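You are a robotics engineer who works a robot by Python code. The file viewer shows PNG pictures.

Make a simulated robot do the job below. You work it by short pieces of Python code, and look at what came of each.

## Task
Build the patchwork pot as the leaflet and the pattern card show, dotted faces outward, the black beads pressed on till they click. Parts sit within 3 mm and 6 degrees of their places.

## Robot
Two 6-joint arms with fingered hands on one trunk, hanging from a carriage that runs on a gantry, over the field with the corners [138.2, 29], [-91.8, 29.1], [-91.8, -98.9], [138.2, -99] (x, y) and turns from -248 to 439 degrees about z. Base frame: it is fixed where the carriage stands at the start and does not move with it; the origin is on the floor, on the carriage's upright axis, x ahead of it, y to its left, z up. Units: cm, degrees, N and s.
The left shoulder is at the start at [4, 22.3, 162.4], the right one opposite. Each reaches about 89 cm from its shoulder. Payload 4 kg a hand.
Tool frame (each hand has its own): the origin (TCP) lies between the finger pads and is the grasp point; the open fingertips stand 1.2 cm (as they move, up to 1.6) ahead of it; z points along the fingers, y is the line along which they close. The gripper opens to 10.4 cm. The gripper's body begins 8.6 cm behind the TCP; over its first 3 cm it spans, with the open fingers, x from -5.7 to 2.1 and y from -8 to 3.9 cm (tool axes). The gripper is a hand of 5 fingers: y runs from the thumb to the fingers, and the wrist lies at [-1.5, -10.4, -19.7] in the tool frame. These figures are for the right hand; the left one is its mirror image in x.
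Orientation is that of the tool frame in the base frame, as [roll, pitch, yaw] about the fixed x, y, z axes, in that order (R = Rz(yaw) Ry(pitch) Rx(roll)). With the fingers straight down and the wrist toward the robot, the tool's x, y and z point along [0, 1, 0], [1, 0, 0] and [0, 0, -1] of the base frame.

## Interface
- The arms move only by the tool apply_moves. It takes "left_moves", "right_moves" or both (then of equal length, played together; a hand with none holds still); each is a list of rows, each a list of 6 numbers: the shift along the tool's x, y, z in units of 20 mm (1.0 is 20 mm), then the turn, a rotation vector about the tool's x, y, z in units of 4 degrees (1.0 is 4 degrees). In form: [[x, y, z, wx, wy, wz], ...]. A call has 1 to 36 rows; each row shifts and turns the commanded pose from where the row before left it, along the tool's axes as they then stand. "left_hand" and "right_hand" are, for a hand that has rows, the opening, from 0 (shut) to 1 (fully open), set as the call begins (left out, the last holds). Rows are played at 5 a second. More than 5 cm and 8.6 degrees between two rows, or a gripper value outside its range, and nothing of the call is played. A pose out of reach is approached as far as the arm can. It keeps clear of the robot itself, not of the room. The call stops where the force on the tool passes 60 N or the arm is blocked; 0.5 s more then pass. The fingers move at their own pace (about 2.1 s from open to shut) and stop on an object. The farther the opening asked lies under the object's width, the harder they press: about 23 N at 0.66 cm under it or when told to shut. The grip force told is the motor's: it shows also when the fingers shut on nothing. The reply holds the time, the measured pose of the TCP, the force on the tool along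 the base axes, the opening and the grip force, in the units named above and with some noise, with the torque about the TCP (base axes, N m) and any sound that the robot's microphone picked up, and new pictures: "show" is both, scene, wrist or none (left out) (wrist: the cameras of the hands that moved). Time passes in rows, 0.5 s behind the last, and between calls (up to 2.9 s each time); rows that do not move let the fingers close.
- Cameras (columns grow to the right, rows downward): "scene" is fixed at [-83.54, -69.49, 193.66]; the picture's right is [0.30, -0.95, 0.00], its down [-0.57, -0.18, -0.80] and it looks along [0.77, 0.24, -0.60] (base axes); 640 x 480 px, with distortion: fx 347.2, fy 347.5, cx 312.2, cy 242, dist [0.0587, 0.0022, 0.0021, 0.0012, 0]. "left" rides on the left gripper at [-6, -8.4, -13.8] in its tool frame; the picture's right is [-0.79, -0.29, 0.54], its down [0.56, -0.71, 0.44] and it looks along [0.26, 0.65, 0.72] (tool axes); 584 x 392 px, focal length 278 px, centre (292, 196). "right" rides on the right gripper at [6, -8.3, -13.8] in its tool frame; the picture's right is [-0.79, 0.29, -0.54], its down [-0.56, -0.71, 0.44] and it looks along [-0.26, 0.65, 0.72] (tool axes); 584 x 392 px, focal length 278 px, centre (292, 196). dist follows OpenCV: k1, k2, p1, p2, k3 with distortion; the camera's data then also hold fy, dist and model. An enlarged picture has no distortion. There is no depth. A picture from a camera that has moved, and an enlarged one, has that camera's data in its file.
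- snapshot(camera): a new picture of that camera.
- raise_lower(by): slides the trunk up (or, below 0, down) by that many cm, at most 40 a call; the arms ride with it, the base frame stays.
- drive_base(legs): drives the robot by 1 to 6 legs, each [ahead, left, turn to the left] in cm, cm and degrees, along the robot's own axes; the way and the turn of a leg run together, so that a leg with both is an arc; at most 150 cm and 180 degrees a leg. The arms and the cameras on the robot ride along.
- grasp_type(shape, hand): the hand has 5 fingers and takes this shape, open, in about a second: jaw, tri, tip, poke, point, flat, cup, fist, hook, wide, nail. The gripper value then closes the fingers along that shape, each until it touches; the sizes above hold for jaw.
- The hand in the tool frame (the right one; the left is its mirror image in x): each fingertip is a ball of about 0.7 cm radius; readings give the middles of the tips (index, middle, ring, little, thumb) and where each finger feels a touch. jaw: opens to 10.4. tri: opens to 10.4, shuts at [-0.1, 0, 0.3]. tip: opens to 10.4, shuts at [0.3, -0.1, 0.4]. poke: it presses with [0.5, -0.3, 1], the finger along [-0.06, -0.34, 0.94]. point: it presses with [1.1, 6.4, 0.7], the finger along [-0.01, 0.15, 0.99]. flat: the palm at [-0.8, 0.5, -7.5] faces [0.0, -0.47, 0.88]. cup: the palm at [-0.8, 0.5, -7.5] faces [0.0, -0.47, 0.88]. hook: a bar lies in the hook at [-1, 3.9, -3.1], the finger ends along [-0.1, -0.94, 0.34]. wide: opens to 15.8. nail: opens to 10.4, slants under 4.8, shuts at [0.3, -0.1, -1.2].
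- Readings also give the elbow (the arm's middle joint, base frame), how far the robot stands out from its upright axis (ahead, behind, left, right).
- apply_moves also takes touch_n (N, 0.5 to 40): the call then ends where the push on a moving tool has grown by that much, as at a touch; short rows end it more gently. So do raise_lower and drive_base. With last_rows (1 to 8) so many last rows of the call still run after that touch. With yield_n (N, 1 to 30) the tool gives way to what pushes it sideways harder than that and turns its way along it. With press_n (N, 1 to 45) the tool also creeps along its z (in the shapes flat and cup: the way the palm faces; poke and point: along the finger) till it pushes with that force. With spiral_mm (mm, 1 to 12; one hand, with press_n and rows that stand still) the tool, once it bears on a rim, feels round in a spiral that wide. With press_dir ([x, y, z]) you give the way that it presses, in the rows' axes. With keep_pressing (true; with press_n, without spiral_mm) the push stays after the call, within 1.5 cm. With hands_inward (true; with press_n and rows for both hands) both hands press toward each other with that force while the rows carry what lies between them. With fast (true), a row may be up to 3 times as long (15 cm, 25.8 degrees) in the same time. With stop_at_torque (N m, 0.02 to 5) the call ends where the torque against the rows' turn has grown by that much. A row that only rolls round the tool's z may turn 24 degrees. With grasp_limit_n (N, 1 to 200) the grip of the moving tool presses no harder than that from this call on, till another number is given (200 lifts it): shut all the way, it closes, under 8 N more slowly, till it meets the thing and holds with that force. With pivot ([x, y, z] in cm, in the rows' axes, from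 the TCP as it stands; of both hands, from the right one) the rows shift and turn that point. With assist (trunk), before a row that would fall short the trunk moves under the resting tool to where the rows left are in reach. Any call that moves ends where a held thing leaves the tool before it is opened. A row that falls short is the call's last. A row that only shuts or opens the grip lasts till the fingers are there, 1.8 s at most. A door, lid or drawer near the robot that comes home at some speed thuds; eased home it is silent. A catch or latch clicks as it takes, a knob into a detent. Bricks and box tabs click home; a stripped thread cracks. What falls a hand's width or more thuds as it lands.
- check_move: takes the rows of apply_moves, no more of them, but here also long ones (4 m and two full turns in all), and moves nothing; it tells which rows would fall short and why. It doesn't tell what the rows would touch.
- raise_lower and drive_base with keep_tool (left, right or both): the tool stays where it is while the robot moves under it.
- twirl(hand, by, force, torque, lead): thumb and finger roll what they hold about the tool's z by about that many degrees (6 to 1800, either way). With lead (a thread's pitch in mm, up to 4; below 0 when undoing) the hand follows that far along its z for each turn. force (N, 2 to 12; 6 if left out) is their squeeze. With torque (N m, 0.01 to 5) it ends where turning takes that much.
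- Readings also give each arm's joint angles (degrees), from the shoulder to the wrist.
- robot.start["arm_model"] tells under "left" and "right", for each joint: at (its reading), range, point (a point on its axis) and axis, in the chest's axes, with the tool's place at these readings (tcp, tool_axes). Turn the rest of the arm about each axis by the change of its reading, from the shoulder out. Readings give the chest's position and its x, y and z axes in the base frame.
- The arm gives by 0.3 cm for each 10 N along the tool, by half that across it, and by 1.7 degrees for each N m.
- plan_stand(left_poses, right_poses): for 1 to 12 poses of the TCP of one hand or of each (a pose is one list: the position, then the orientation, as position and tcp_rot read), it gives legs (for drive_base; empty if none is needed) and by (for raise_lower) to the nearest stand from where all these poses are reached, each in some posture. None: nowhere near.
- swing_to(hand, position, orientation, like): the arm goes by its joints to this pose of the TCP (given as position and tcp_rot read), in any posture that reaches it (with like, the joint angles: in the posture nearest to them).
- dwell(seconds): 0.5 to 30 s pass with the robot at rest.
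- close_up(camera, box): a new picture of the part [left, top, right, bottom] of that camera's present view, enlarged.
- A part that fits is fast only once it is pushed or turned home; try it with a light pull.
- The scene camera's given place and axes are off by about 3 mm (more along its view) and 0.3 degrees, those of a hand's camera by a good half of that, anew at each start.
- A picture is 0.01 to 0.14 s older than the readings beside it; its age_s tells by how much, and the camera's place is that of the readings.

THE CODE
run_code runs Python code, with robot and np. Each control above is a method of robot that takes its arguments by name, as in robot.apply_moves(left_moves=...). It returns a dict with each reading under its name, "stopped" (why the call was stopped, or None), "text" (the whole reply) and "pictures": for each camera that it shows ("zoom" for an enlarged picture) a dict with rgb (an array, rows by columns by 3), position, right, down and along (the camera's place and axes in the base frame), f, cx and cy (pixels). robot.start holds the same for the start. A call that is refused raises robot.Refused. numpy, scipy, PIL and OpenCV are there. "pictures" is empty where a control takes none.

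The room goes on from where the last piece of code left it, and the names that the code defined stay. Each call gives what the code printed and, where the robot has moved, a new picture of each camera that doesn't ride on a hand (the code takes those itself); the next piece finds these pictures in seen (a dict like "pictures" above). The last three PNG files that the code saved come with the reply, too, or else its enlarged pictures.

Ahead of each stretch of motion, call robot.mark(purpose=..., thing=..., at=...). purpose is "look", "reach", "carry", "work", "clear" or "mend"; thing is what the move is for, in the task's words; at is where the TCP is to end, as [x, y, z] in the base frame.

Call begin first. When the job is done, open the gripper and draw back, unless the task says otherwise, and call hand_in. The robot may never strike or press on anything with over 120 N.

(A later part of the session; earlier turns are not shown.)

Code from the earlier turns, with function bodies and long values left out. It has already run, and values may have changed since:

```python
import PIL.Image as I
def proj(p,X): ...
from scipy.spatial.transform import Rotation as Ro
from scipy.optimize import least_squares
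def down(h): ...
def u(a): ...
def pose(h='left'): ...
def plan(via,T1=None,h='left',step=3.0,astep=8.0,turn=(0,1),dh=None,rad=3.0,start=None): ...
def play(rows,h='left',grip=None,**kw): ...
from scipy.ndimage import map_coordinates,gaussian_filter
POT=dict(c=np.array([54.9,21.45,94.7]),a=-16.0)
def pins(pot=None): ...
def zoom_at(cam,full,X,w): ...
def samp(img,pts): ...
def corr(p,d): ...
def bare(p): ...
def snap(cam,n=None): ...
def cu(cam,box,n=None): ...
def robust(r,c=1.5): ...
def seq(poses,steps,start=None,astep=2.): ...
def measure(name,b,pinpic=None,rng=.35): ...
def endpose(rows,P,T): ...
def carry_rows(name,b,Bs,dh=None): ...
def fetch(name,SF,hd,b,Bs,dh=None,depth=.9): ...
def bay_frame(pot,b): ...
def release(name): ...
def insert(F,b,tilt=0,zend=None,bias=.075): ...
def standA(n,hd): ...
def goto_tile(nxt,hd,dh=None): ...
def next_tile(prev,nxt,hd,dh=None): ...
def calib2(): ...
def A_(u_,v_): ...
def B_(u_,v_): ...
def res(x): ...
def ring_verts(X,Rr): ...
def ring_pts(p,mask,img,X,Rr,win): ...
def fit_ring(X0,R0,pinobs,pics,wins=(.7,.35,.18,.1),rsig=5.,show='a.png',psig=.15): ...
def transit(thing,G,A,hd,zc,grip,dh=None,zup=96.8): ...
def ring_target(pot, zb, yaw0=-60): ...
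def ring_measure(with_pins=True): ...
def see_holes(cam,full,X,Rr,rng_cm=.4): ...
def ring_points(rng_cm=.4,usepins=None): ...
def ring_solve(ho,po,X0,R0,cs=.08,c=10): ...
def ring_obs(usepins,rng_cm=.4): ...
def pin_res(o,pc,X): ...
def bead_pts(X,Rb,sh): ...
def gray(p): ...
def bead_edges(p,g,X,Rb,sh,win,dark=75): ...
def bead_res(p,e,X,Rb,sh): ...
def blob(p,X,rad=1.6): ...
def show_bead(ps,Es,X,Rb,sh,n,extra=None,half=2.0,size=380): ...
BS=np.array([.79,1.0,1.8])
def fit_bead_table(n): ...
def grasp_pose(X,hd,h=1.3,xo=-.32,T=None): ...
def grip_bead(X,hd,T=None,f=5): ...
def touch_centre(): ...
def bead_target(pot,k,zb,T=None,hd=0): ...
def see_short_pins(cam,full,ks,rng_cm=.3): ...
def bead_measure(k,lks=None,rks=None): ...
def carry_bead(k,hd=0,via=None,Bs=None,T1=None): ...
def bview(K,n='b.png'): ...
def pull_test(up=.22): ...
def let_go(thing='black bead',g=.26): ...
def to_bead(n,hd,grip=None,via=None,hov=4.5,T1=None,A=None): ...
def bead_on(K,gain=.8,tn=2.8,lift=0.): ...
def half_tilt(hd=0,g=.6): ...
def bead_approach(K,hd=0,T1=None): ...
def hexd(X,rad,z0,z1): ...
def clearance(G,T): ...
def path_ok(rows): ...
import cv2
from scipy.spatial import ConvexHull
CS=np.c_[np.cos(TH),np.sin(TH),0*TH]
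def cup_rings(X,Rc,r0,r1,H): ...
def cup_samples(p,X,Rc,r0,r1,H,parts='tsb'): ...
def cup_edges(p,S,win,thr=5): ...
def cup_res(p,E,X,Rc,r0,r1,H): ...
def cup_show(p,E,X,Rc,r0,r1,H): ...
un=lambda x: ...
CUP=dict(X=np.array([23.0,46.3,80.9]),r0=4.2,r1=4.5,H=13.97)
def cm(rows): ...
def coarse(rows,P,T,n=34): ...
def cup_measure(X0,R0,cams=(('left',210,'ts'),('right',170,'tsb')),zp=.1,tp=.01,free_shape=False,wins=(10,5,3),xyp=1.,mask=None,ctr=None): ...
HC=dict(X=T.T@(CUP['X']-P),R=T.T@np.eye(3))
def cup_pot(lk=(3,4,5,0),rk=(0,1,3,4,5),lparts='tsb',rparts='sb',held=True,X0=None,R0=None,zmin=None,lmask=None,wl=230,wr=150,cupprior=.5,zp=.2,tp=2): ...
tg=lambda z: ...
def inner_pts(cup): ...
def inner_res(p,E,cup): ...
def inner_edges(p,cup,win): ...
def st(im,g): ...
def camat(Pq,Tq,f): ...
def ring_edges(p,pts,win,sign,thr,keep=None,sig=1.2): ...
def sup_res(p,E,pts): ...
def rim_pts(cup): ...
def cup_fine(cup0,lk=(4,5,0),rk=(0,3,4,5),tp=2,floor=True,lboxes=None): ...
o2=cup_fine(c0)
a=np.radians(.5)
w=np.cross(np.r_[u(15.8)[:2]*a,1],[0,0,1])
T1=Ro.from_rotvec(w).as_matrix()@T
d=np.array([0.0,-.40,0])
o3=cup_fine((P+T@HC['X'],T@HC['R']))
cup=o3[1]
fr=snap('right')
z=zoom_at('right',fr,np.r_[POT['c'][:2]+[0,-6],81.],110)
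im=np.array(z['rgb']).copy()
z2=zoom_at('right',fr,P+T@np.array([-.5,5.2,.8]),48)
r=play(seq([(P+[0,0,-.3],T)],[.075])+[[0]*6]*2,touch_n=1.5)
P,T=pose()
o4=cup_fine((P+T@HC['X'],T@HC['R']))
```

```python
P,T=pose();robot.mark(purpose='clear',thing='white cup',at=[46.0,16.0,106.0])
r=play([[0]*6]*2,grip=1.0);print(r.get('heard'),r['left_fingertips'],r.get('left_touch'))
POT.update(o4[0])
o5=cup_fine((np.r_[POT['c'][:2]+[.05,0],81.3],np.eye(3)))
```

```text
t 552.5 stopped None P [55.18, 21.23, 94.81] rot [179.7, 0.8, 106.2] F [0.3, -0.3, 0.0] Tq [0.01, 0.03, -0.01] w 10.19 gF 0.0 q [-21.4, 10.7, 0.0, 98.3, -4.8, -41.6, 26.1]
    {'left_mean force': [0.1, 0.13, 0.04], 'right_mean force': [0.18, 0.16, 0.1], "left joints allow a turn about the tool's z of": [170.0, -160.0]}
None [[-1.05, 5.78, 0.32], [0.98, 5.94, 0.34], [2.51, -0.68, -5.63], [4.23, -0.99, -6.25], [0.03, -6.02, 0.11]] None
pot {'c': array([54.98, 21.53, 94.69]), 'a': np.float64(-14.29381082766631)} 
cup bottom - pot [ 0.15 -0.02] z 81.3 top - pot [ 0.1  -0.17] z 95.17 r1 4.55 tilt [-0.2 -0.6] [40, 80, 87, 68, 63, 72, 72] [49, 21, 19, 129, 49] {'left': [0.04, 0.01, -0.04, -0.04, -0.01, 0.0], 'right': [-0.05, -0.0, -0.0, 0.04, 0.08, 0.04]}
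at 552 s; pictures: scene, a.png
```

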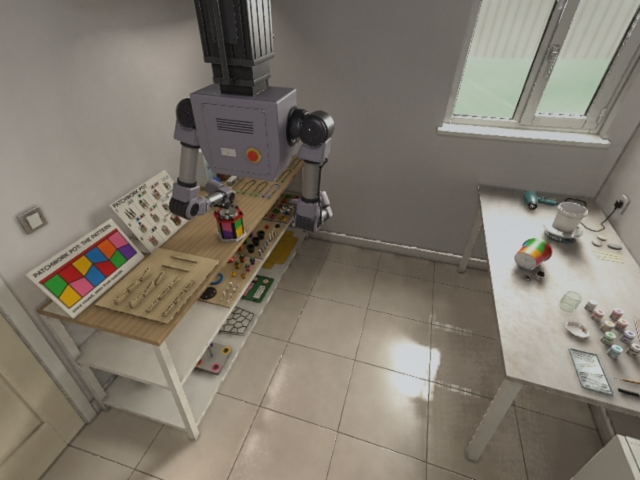

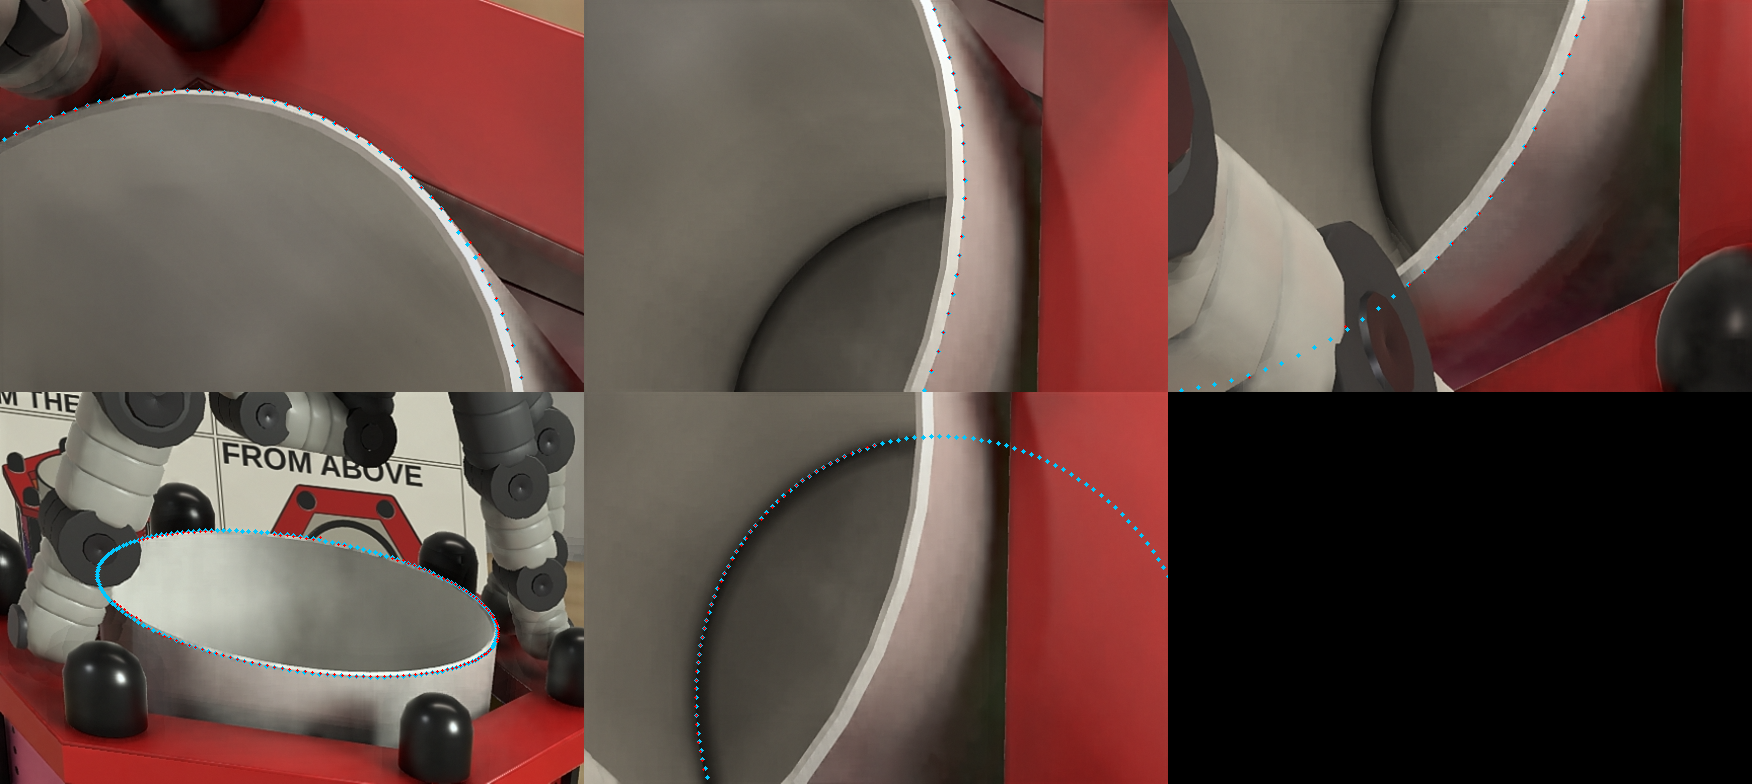

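```python
full={c:snap(c) for c in ('left','right')}
pot=o5[0];cup=o5[1];top=cup[0]+cup[1]@[0,0,CUP['H']]
def hexpts(c,a,R_,z): return np.array([np.r_[c[:2]+R_*u(a+60*k)[:2],z] for k in range(7)])
def seg_edges(p,A,B,win,f0=.12,f1=.88,n=14):
    a,b=proj(p,A),proj(p,B);d=(b-a)/np.linalg.norm(b-a);nn=np.array([d[1],-d[0]]);im=np.dstack([gaussian_filter(p['rgb'][...,i].astype(float),1.) for i in range(3)]);Hh,W=im.shape[:2];ts=np.arange(-win,win+.01,.5);out=[]
    for f in np.linspace(f0,f1,n):
        c=proj(p,A+(B-A)*f)
        if not(win+2<c[0]<W-win-2 and win+2<c[1]<Hh-win-2): continue
        v=samp(im,c+ts[:,None]*nn);dv=np.linalg.norm(np.gradient(v,axis=0),axis=1)*2;i=int(np.argmax(dv))
        if dv[i]>5 and 0<i<len(ts)-1: out.append(c+nn*ts[i])
    return np.array(out).reshape(-1,2)
def seg_res(p,E,A,B):
    a,b=proj(p,A),proj(p,B);d=(b-a)/np.linalg.norm(b-a);return (E-a)@np.array([d[1],-d[0]])
# visible ring edges: (camera, 'in'/'out', face k between pins k and k+1)
ED=[('left','in',4),('left','in',5),('left','in',3),('left','out',4),('left','out',5),('right','out',4),('right','out',5),('right','out',3),('right','in',4),('right','in',5),('right','in',3)]
ZP_=[zoom_at(c,full[c],np.r_[pot['c'][:2]+(4.93 if io=='in' else 7.07)*u(pot['a']+60*k+30)[:2],93.7],130 if c=='left' else 96) for c,io,k in ED]
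RZ=[('left',cu('left',b)) for b in ([280,175,376,239],[305,225,401,289],[295,280,391,344])]+[('right',zoom_at('right',full['right'],top,96))]
def un(x):
    c=pot['c'][:2]+x[:2];z=93.75+x[2];a=pot['a']+x[3]
    return {'in':hexpts(c,a,5.69+x[4],z),'out':hexpts(c,a,8.16+x[5],z)},np.r_[top[:2]+x[6:8],top[2]+x[8]]+CS*(4.55+x[9]),{'left':x[10:16],'right':x[16:22]},c
x=np.zeros(22)
for wc,cw in ((.22,3),(.1,1.5),(.06,1)):
    H_,rim,dc,c=un(x);EE=[];ER=[]
    for (cam,io,k),p in zip(ED,ZP_):
        pc=corr(p,dc[cam]);A,B=H_[io][k],H_[io][k+1];EE.append(seg_edges(pc,A,B,max(3,wc*(1 if cam=='left' else .6)*pc['f']/(((A+B)/2-pc['position'])@pc['along']))))
    for cam,p in RZ:
        pc=corr(p,dc[cam]);ER.append(ring_edges(pc,rim,max(3,min(wc,.1)*pc['f']/((top-pc['position'])@pc['along'])),-1,4))
    def res(x):
        H_,rim,dc,c=un(x)
        r=[robust(seg_res(corr(bare(p),dc[cam]),E,H_[io][k],H_[io][k+1]),cw)*.35 for (cam,io,k),p,E in zip(ED,ZP_,EE) if len(E)]
        r+=[robust(sup_res(corr(bare(p),dc[cam]),E,rim),cw)*.2 for (cam,p),E in zip(RZ,ER) if len(E)]
        return np.concatenate(r+[x[:3]/.3,[x[3]/1],x[4:6]/.04,x[6:9]/.4,[x[9]/.04],x[10:13]/.09,x[13:16]/.11,x[16:19]/.09,x[19:22]/.11])
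    s=least_squares(res,x,max_nfev=30);x=s.x
H_,rim,dc,c=un(x);Cv=np.linalg.inv(s.jac.T@s.jac);J=np.zeros((2,22));J[0,6]=J[1,7]=1;J[0,0]=J[1,1]=-1
print('ring c',c,'z',93.75+x[2],'radii',5.69+x[4],8.16+x[5],'rim',rim.mean(0),4.55+x[9],'rim - ring',(rim.mean(0)[:2]-c).round(3),'sd',np.sqrt(np.diag(J@Cv@J.T)).round(3),[len(E) for E in EE])
ims=[]
for cam,w in (('left',260),('right',130)):
    p=corr(zoom_at(cam,full[cam],np.r_[c+[0,-3 if cam=='left' else 0],94],w),dc[cam]);im=np.array(p['rgb']).copy()
    for io in H_: cv2.polylines(im,[np.round(proj(p,H_[io])*16).astype(np.int32)],False,(0,255,0),1,cv2.LINE_AA,4)
    cv2.polylines(im,[np.round(proj(p,rim)*16).astype(np.int32)],True,(0,200,255),1,cv2.LINE_AA,4);ims.append(im)
I.fromarray(np.hstack(ims)).resize((1752,588),I.BICUBIC).save('a.png')
```

```text
ring c [54.97 21.56] z 93.68682264642658 radii 5.687425677922545 8.162452394525383 rim [55.08 21.38 95.13] 4.584529966431061 rim - ring [ 0.11 -0.18] sd [0.02 0.03] [13, 12, 5, 9, 12, 12, 8, 12, 14, 8, 2]
at 552 s; pictures: a.png
```

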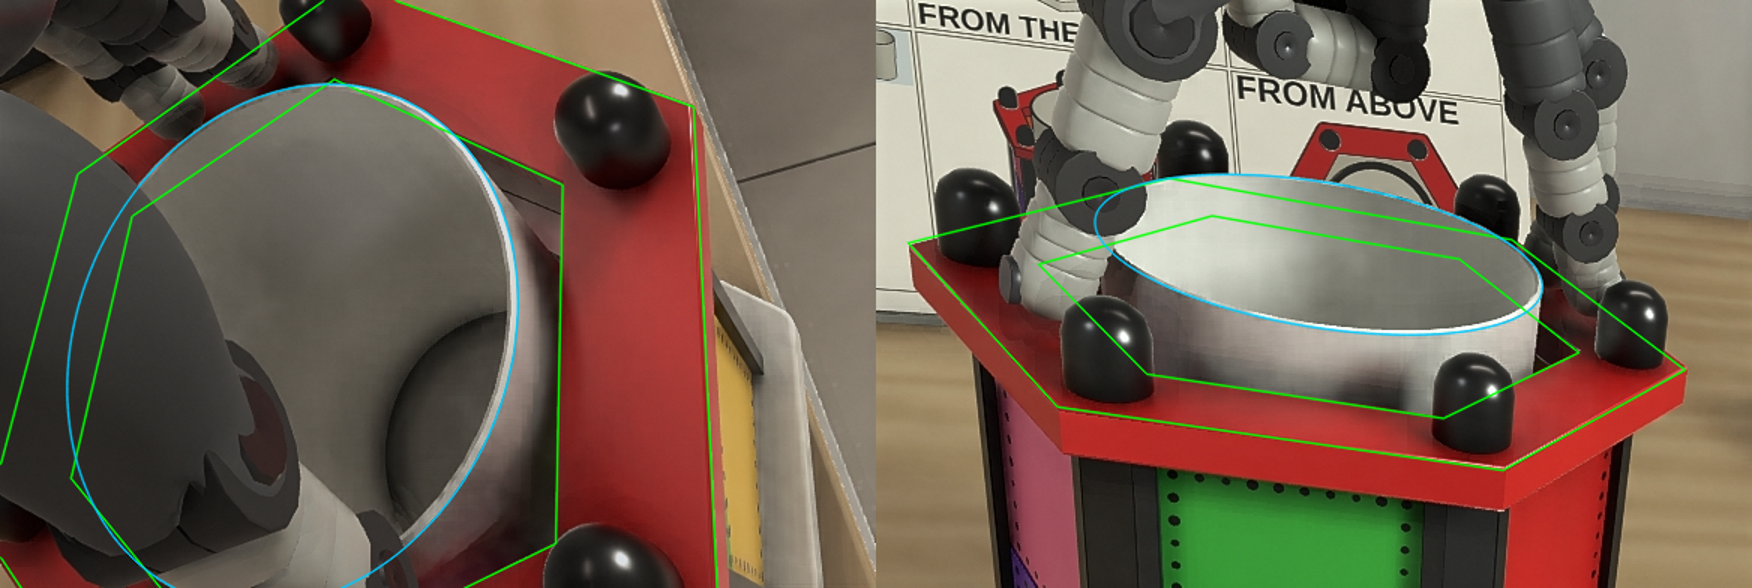

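```python
P,T=pose();E=np.array([52.8,28.2,107.5])
robot.mark(purpose='clear',thing='white cup',at=[float(v) for v in E])
rows=seq([(P+[0,0,1.0],T),(P+[0,0,2.8],T)],[1.0,1.8]);st=endpose(rows,P,T)
rows+=plan([P+[0,0,6],E],down(15.8),start=st,step=2.6,rad=3)
c=cm(rows);print(len(rows),c)
if 'every row is in reach' in c:
    r=play(rows+[[0]*6]);print(r.get('heard'))
fr=snap('right');fl=snap('left');I.fromarray(np.hstack([fr['rgb'],fl['rgb']])).save('c.png')
zl=zoom_at('left',fl,np.r_[POT['c'][:2],93.],300);zr=zoom_at('right',fr,np.r_[POT['c'][:2],88.],200)
I.fromarray(np.hstack([zl['rgb'],zr['rgb']])).resize((1752,588),I.BICUBIC).save('a.png')
```

```text
9 every row is in reach 
t 554.7 stopped None P [52.8, 28.05, 107.63] rot [179.6, 0.2, 105.7] F [-0.2, -0.2, -0.6] Tq [-0.01, 0.04, 0.0] w 10.19 gF 0.0 q [-36.7, 42.0, 0.0, 121.3, 5.4, -50.2, 49.2]
    {"left joints allow a turn about the tool's z of": [50.0, -100.0]}
None
at 555 s; pictures: scene, c.png, a.png
```

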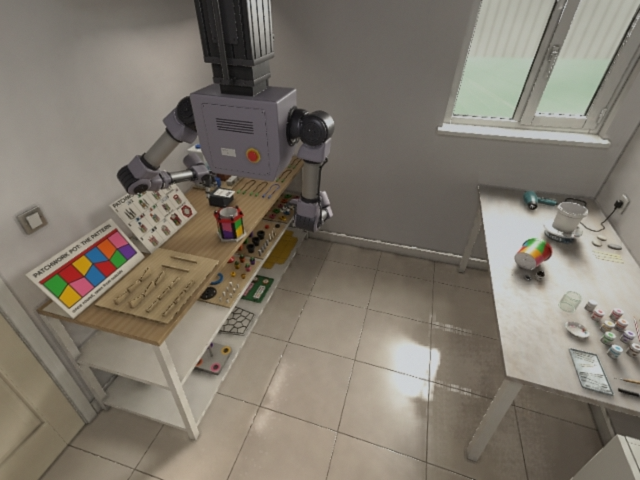

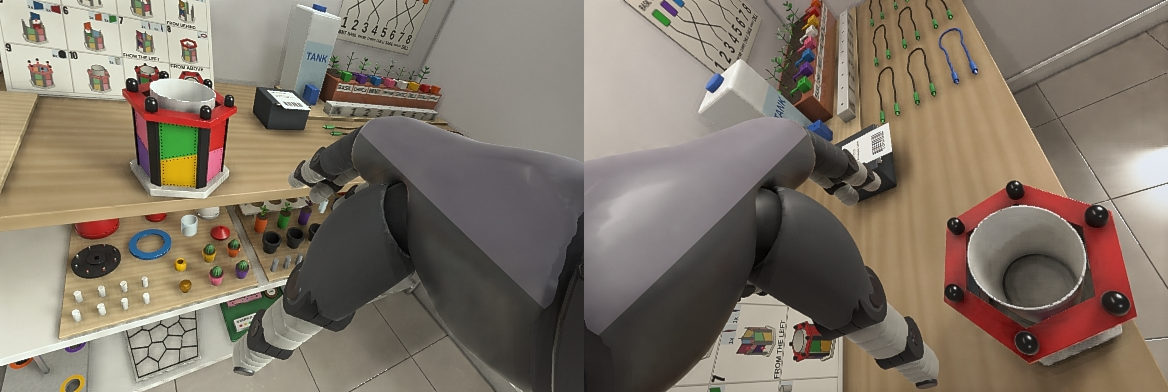

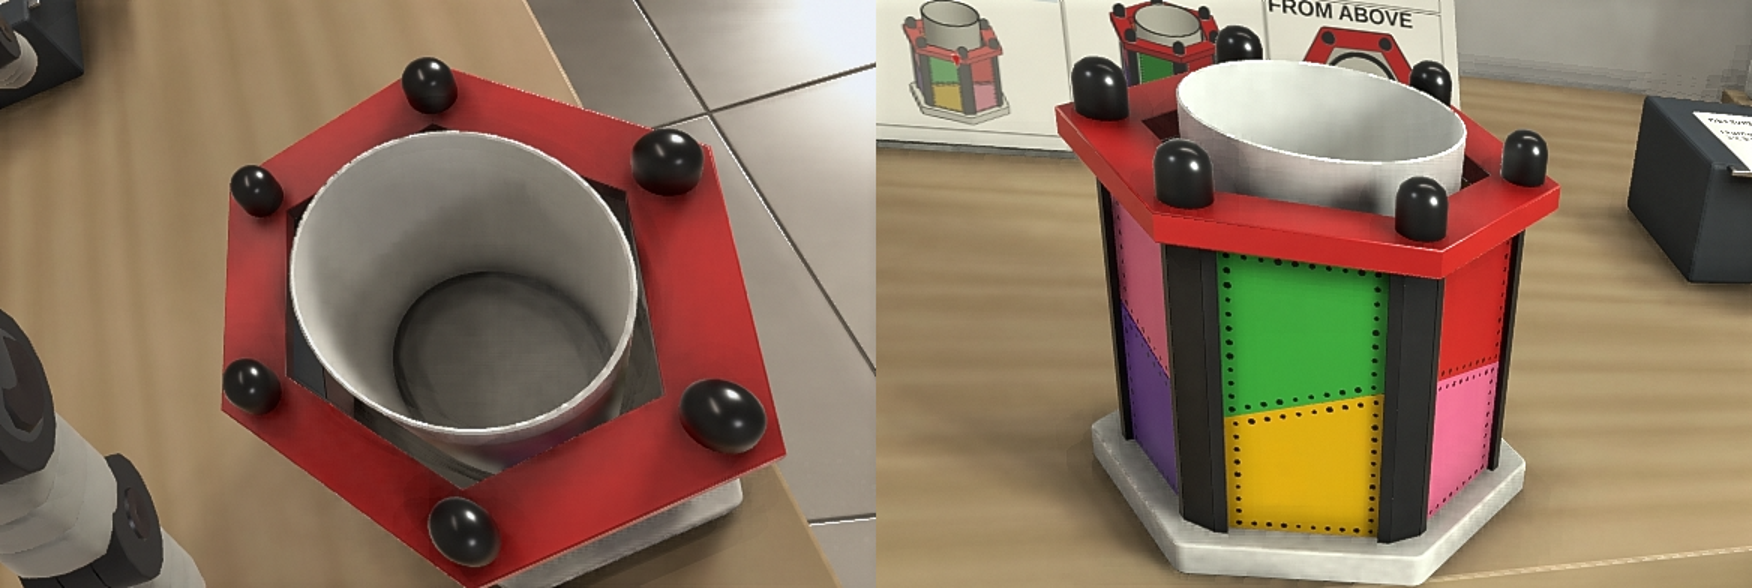

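```python
full={c:snap(c) for c in ('left','right')}
ED=[('left','in',k) for k in (1,2,3,4)]+[('left','out',k) for k in range(6)]+[('right','out',k) for k in (3,4,5)]+[('right','in',k) for k in (3,4,5)]
ZP_=[zoom_at(c,full[c],np.r_[pot['c'][:2]+(4.93 if io=='in' else 7.07)*u(pot['a']+60*k+30)[:2],93.7],110 if c=='left' else 96) for c,io,k in ED]
RZ=[('left',zoom_at('left',full['left'],top,170)),('right',zoom_at('right',full['right'],top,96))]
BZ=[(c,k,zoom_at(c,full[c],pins(pot)[k],96)) for c,ks in (('left',range(6)),('right',(0,3,4,5))) for k in ks];BG=[gray(p) for c,k,p in BZ]
def un(x):
    c=pot['c'][:2]+x[:2];z=93.7+x[2];a=pot['a']+x[3]
    bd=[np.r_[c+x[22:24]+6.8*u(a+x[24]+60*k)[:2],z+x[25+k]] for k in range(6)]
    return {'in':hexpts(c,a,5.69+x[4],z),'out':hexpts(c,a,8.16+x[5],z)},np.r_[top[:2]+x[6:8],top[2]+x[8]]+CS*(4.55+x[9]),{'left':x[10:16],'right':x[16:22]},c,bd
x=np.zeros(31)
for wc,cw in ((.3,3),(.14,1.5),(.07,1)):
    H_,rim,dc,c,bd=un(x);EE=[];ER=[];EB=[]
    for (cam,io,k),p in zip(ED,ZP_):
        pc=corr(p,dc[cam]);A,B=H_[io][k],H_[io][k+1];EE.append(seg_edges(pc,A,B,max(3,wc*(1 if cam=='left' else .6)*pc['f']/(((A+B)/2-pc['position'])@pc['along']))))
    for cam,p in RZ:
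        pc=corr(p,dc[cam]);ER.append(ring_edges(pc,rim,max(3,min(wc,.2)*pc['f']/((top-pc['position'])@pc['along'])),-1,4,sig=.8))
    for (cam,k,p),g in zip(BZ,BG):
        pc=corr(bare(p),dc[cam]);EB.append(bead_edges(pc,g,bd[k],np.eye(3),BS,max(3,wc*pc['f']/((bd[k]-pc['position'])@pc['along'])),85))
    def res(x):
        H_,rim,dc,c,bd=un(x)
        r=[robust(seg_res(corr(bare(p),dc[cam]),E,H_[io][k],H_[io][k+1]),cw)*.35 for (cam,io,k),p,E in zip(ED,ZP_,EE) if len(E)]
        r+=[robust(sup_res(corr(bare(p),dc[cam]),E,rim),cw)*.25 for (cam,p),E in zip(RZ,ER) if len(E)]
        r+=[robust(bead_res(corr(bare(p),dc[cam]),E,bd[k],np.eye(3),BS),cw*1.5)*.12 for (cam,k,p),E in zip(BZ,EB) if len(E)]
        return np.concatenate(r+[x[:3]/.3,[x[3]/1],x[4:6]/.04,x[6:9]/.4,[x[9]/.05],x[10:13]/.09,x[13:16]/.11,x[16:19]/.09,x[19:22]/.11,x[22:24]/.2,[x[24]/1],x[25:]/.2])
    s=least_squares(res,x,max_nfev=30);x=s.x
H_,rim,dc,c,bd=un(x)
print('ring c',c,'z',93.7+x[2],'rim',rim.mean(0),round(4.55+x[9],2),'rim - ring',(rim.mean(0)[:2]-c).round(3),'beads - ring',x[22:24].round(3),'bead bottoms over ring',x[25:].round(2),[len(E) for E in ER])
ims=[]
for cam,w in (('left',300),('right',130)):
    p=corr(zoom_at(cam,full[cam],np.r_[c,94],w),dc[cam]);im=np.array(p['rgb']).copy()
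    for io in H_: cv2.polylines(im,[np.round(proj(p,H_[io])*16).astype(np.int32)],False,(0,255,0),1,cv2.LINE_AA,4)
    cv2.polylines(im,[np.round(proj(p,rim)*16).astype(np.int32)],True,(0,200,255),1,cv2.LINE_AA,4)
    for k in range(6):
        uv=proj(p,bead_pts(bd[k],np.eye(3),BS));h=ConvexHull(uv);cv2.polylines(im,[np.round(uv[h.vertices]*16).astype(np.int32)],True,(255,255,0),1,cv2.LINE_AA,4)
    ims.append(im)
I.fromarray(np.hstack(ims)).resize((1752,588),I.BICUBIC).save('a.png')
I.fromarray(robot.close_up(camera='scene',box=[20,150,300,360])['pictures']['zoom']['rgb']).save('b.png')
```

```text
ring c [55.03 21.62] z 93.70729781442445 rim [55.12 21.41 95.15] 4.58 rim - ring [ 0.09 -0.21] beads - ring [-0.01 -0.07] bead bottoms over ring [0.07 0.07 0.06 0.   0.   0.05] [159, 176]
at 555 s; pictures: a.png, b.png
```

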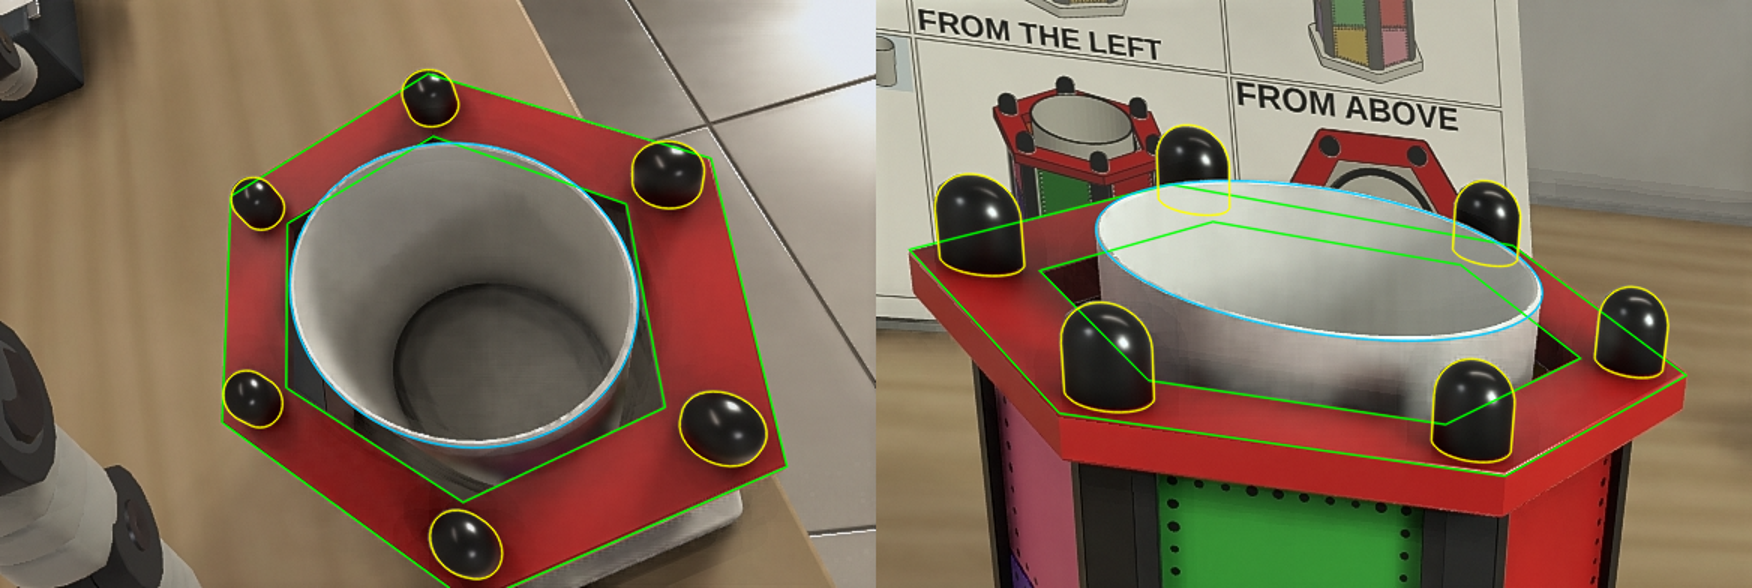

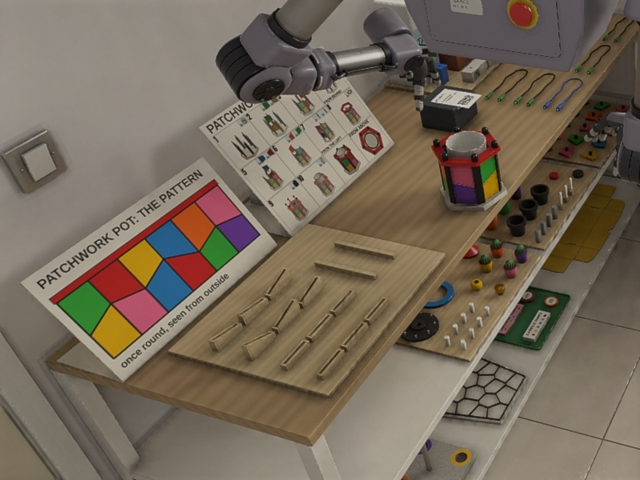

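Request:
hand_in()

```text
Handed in.
```

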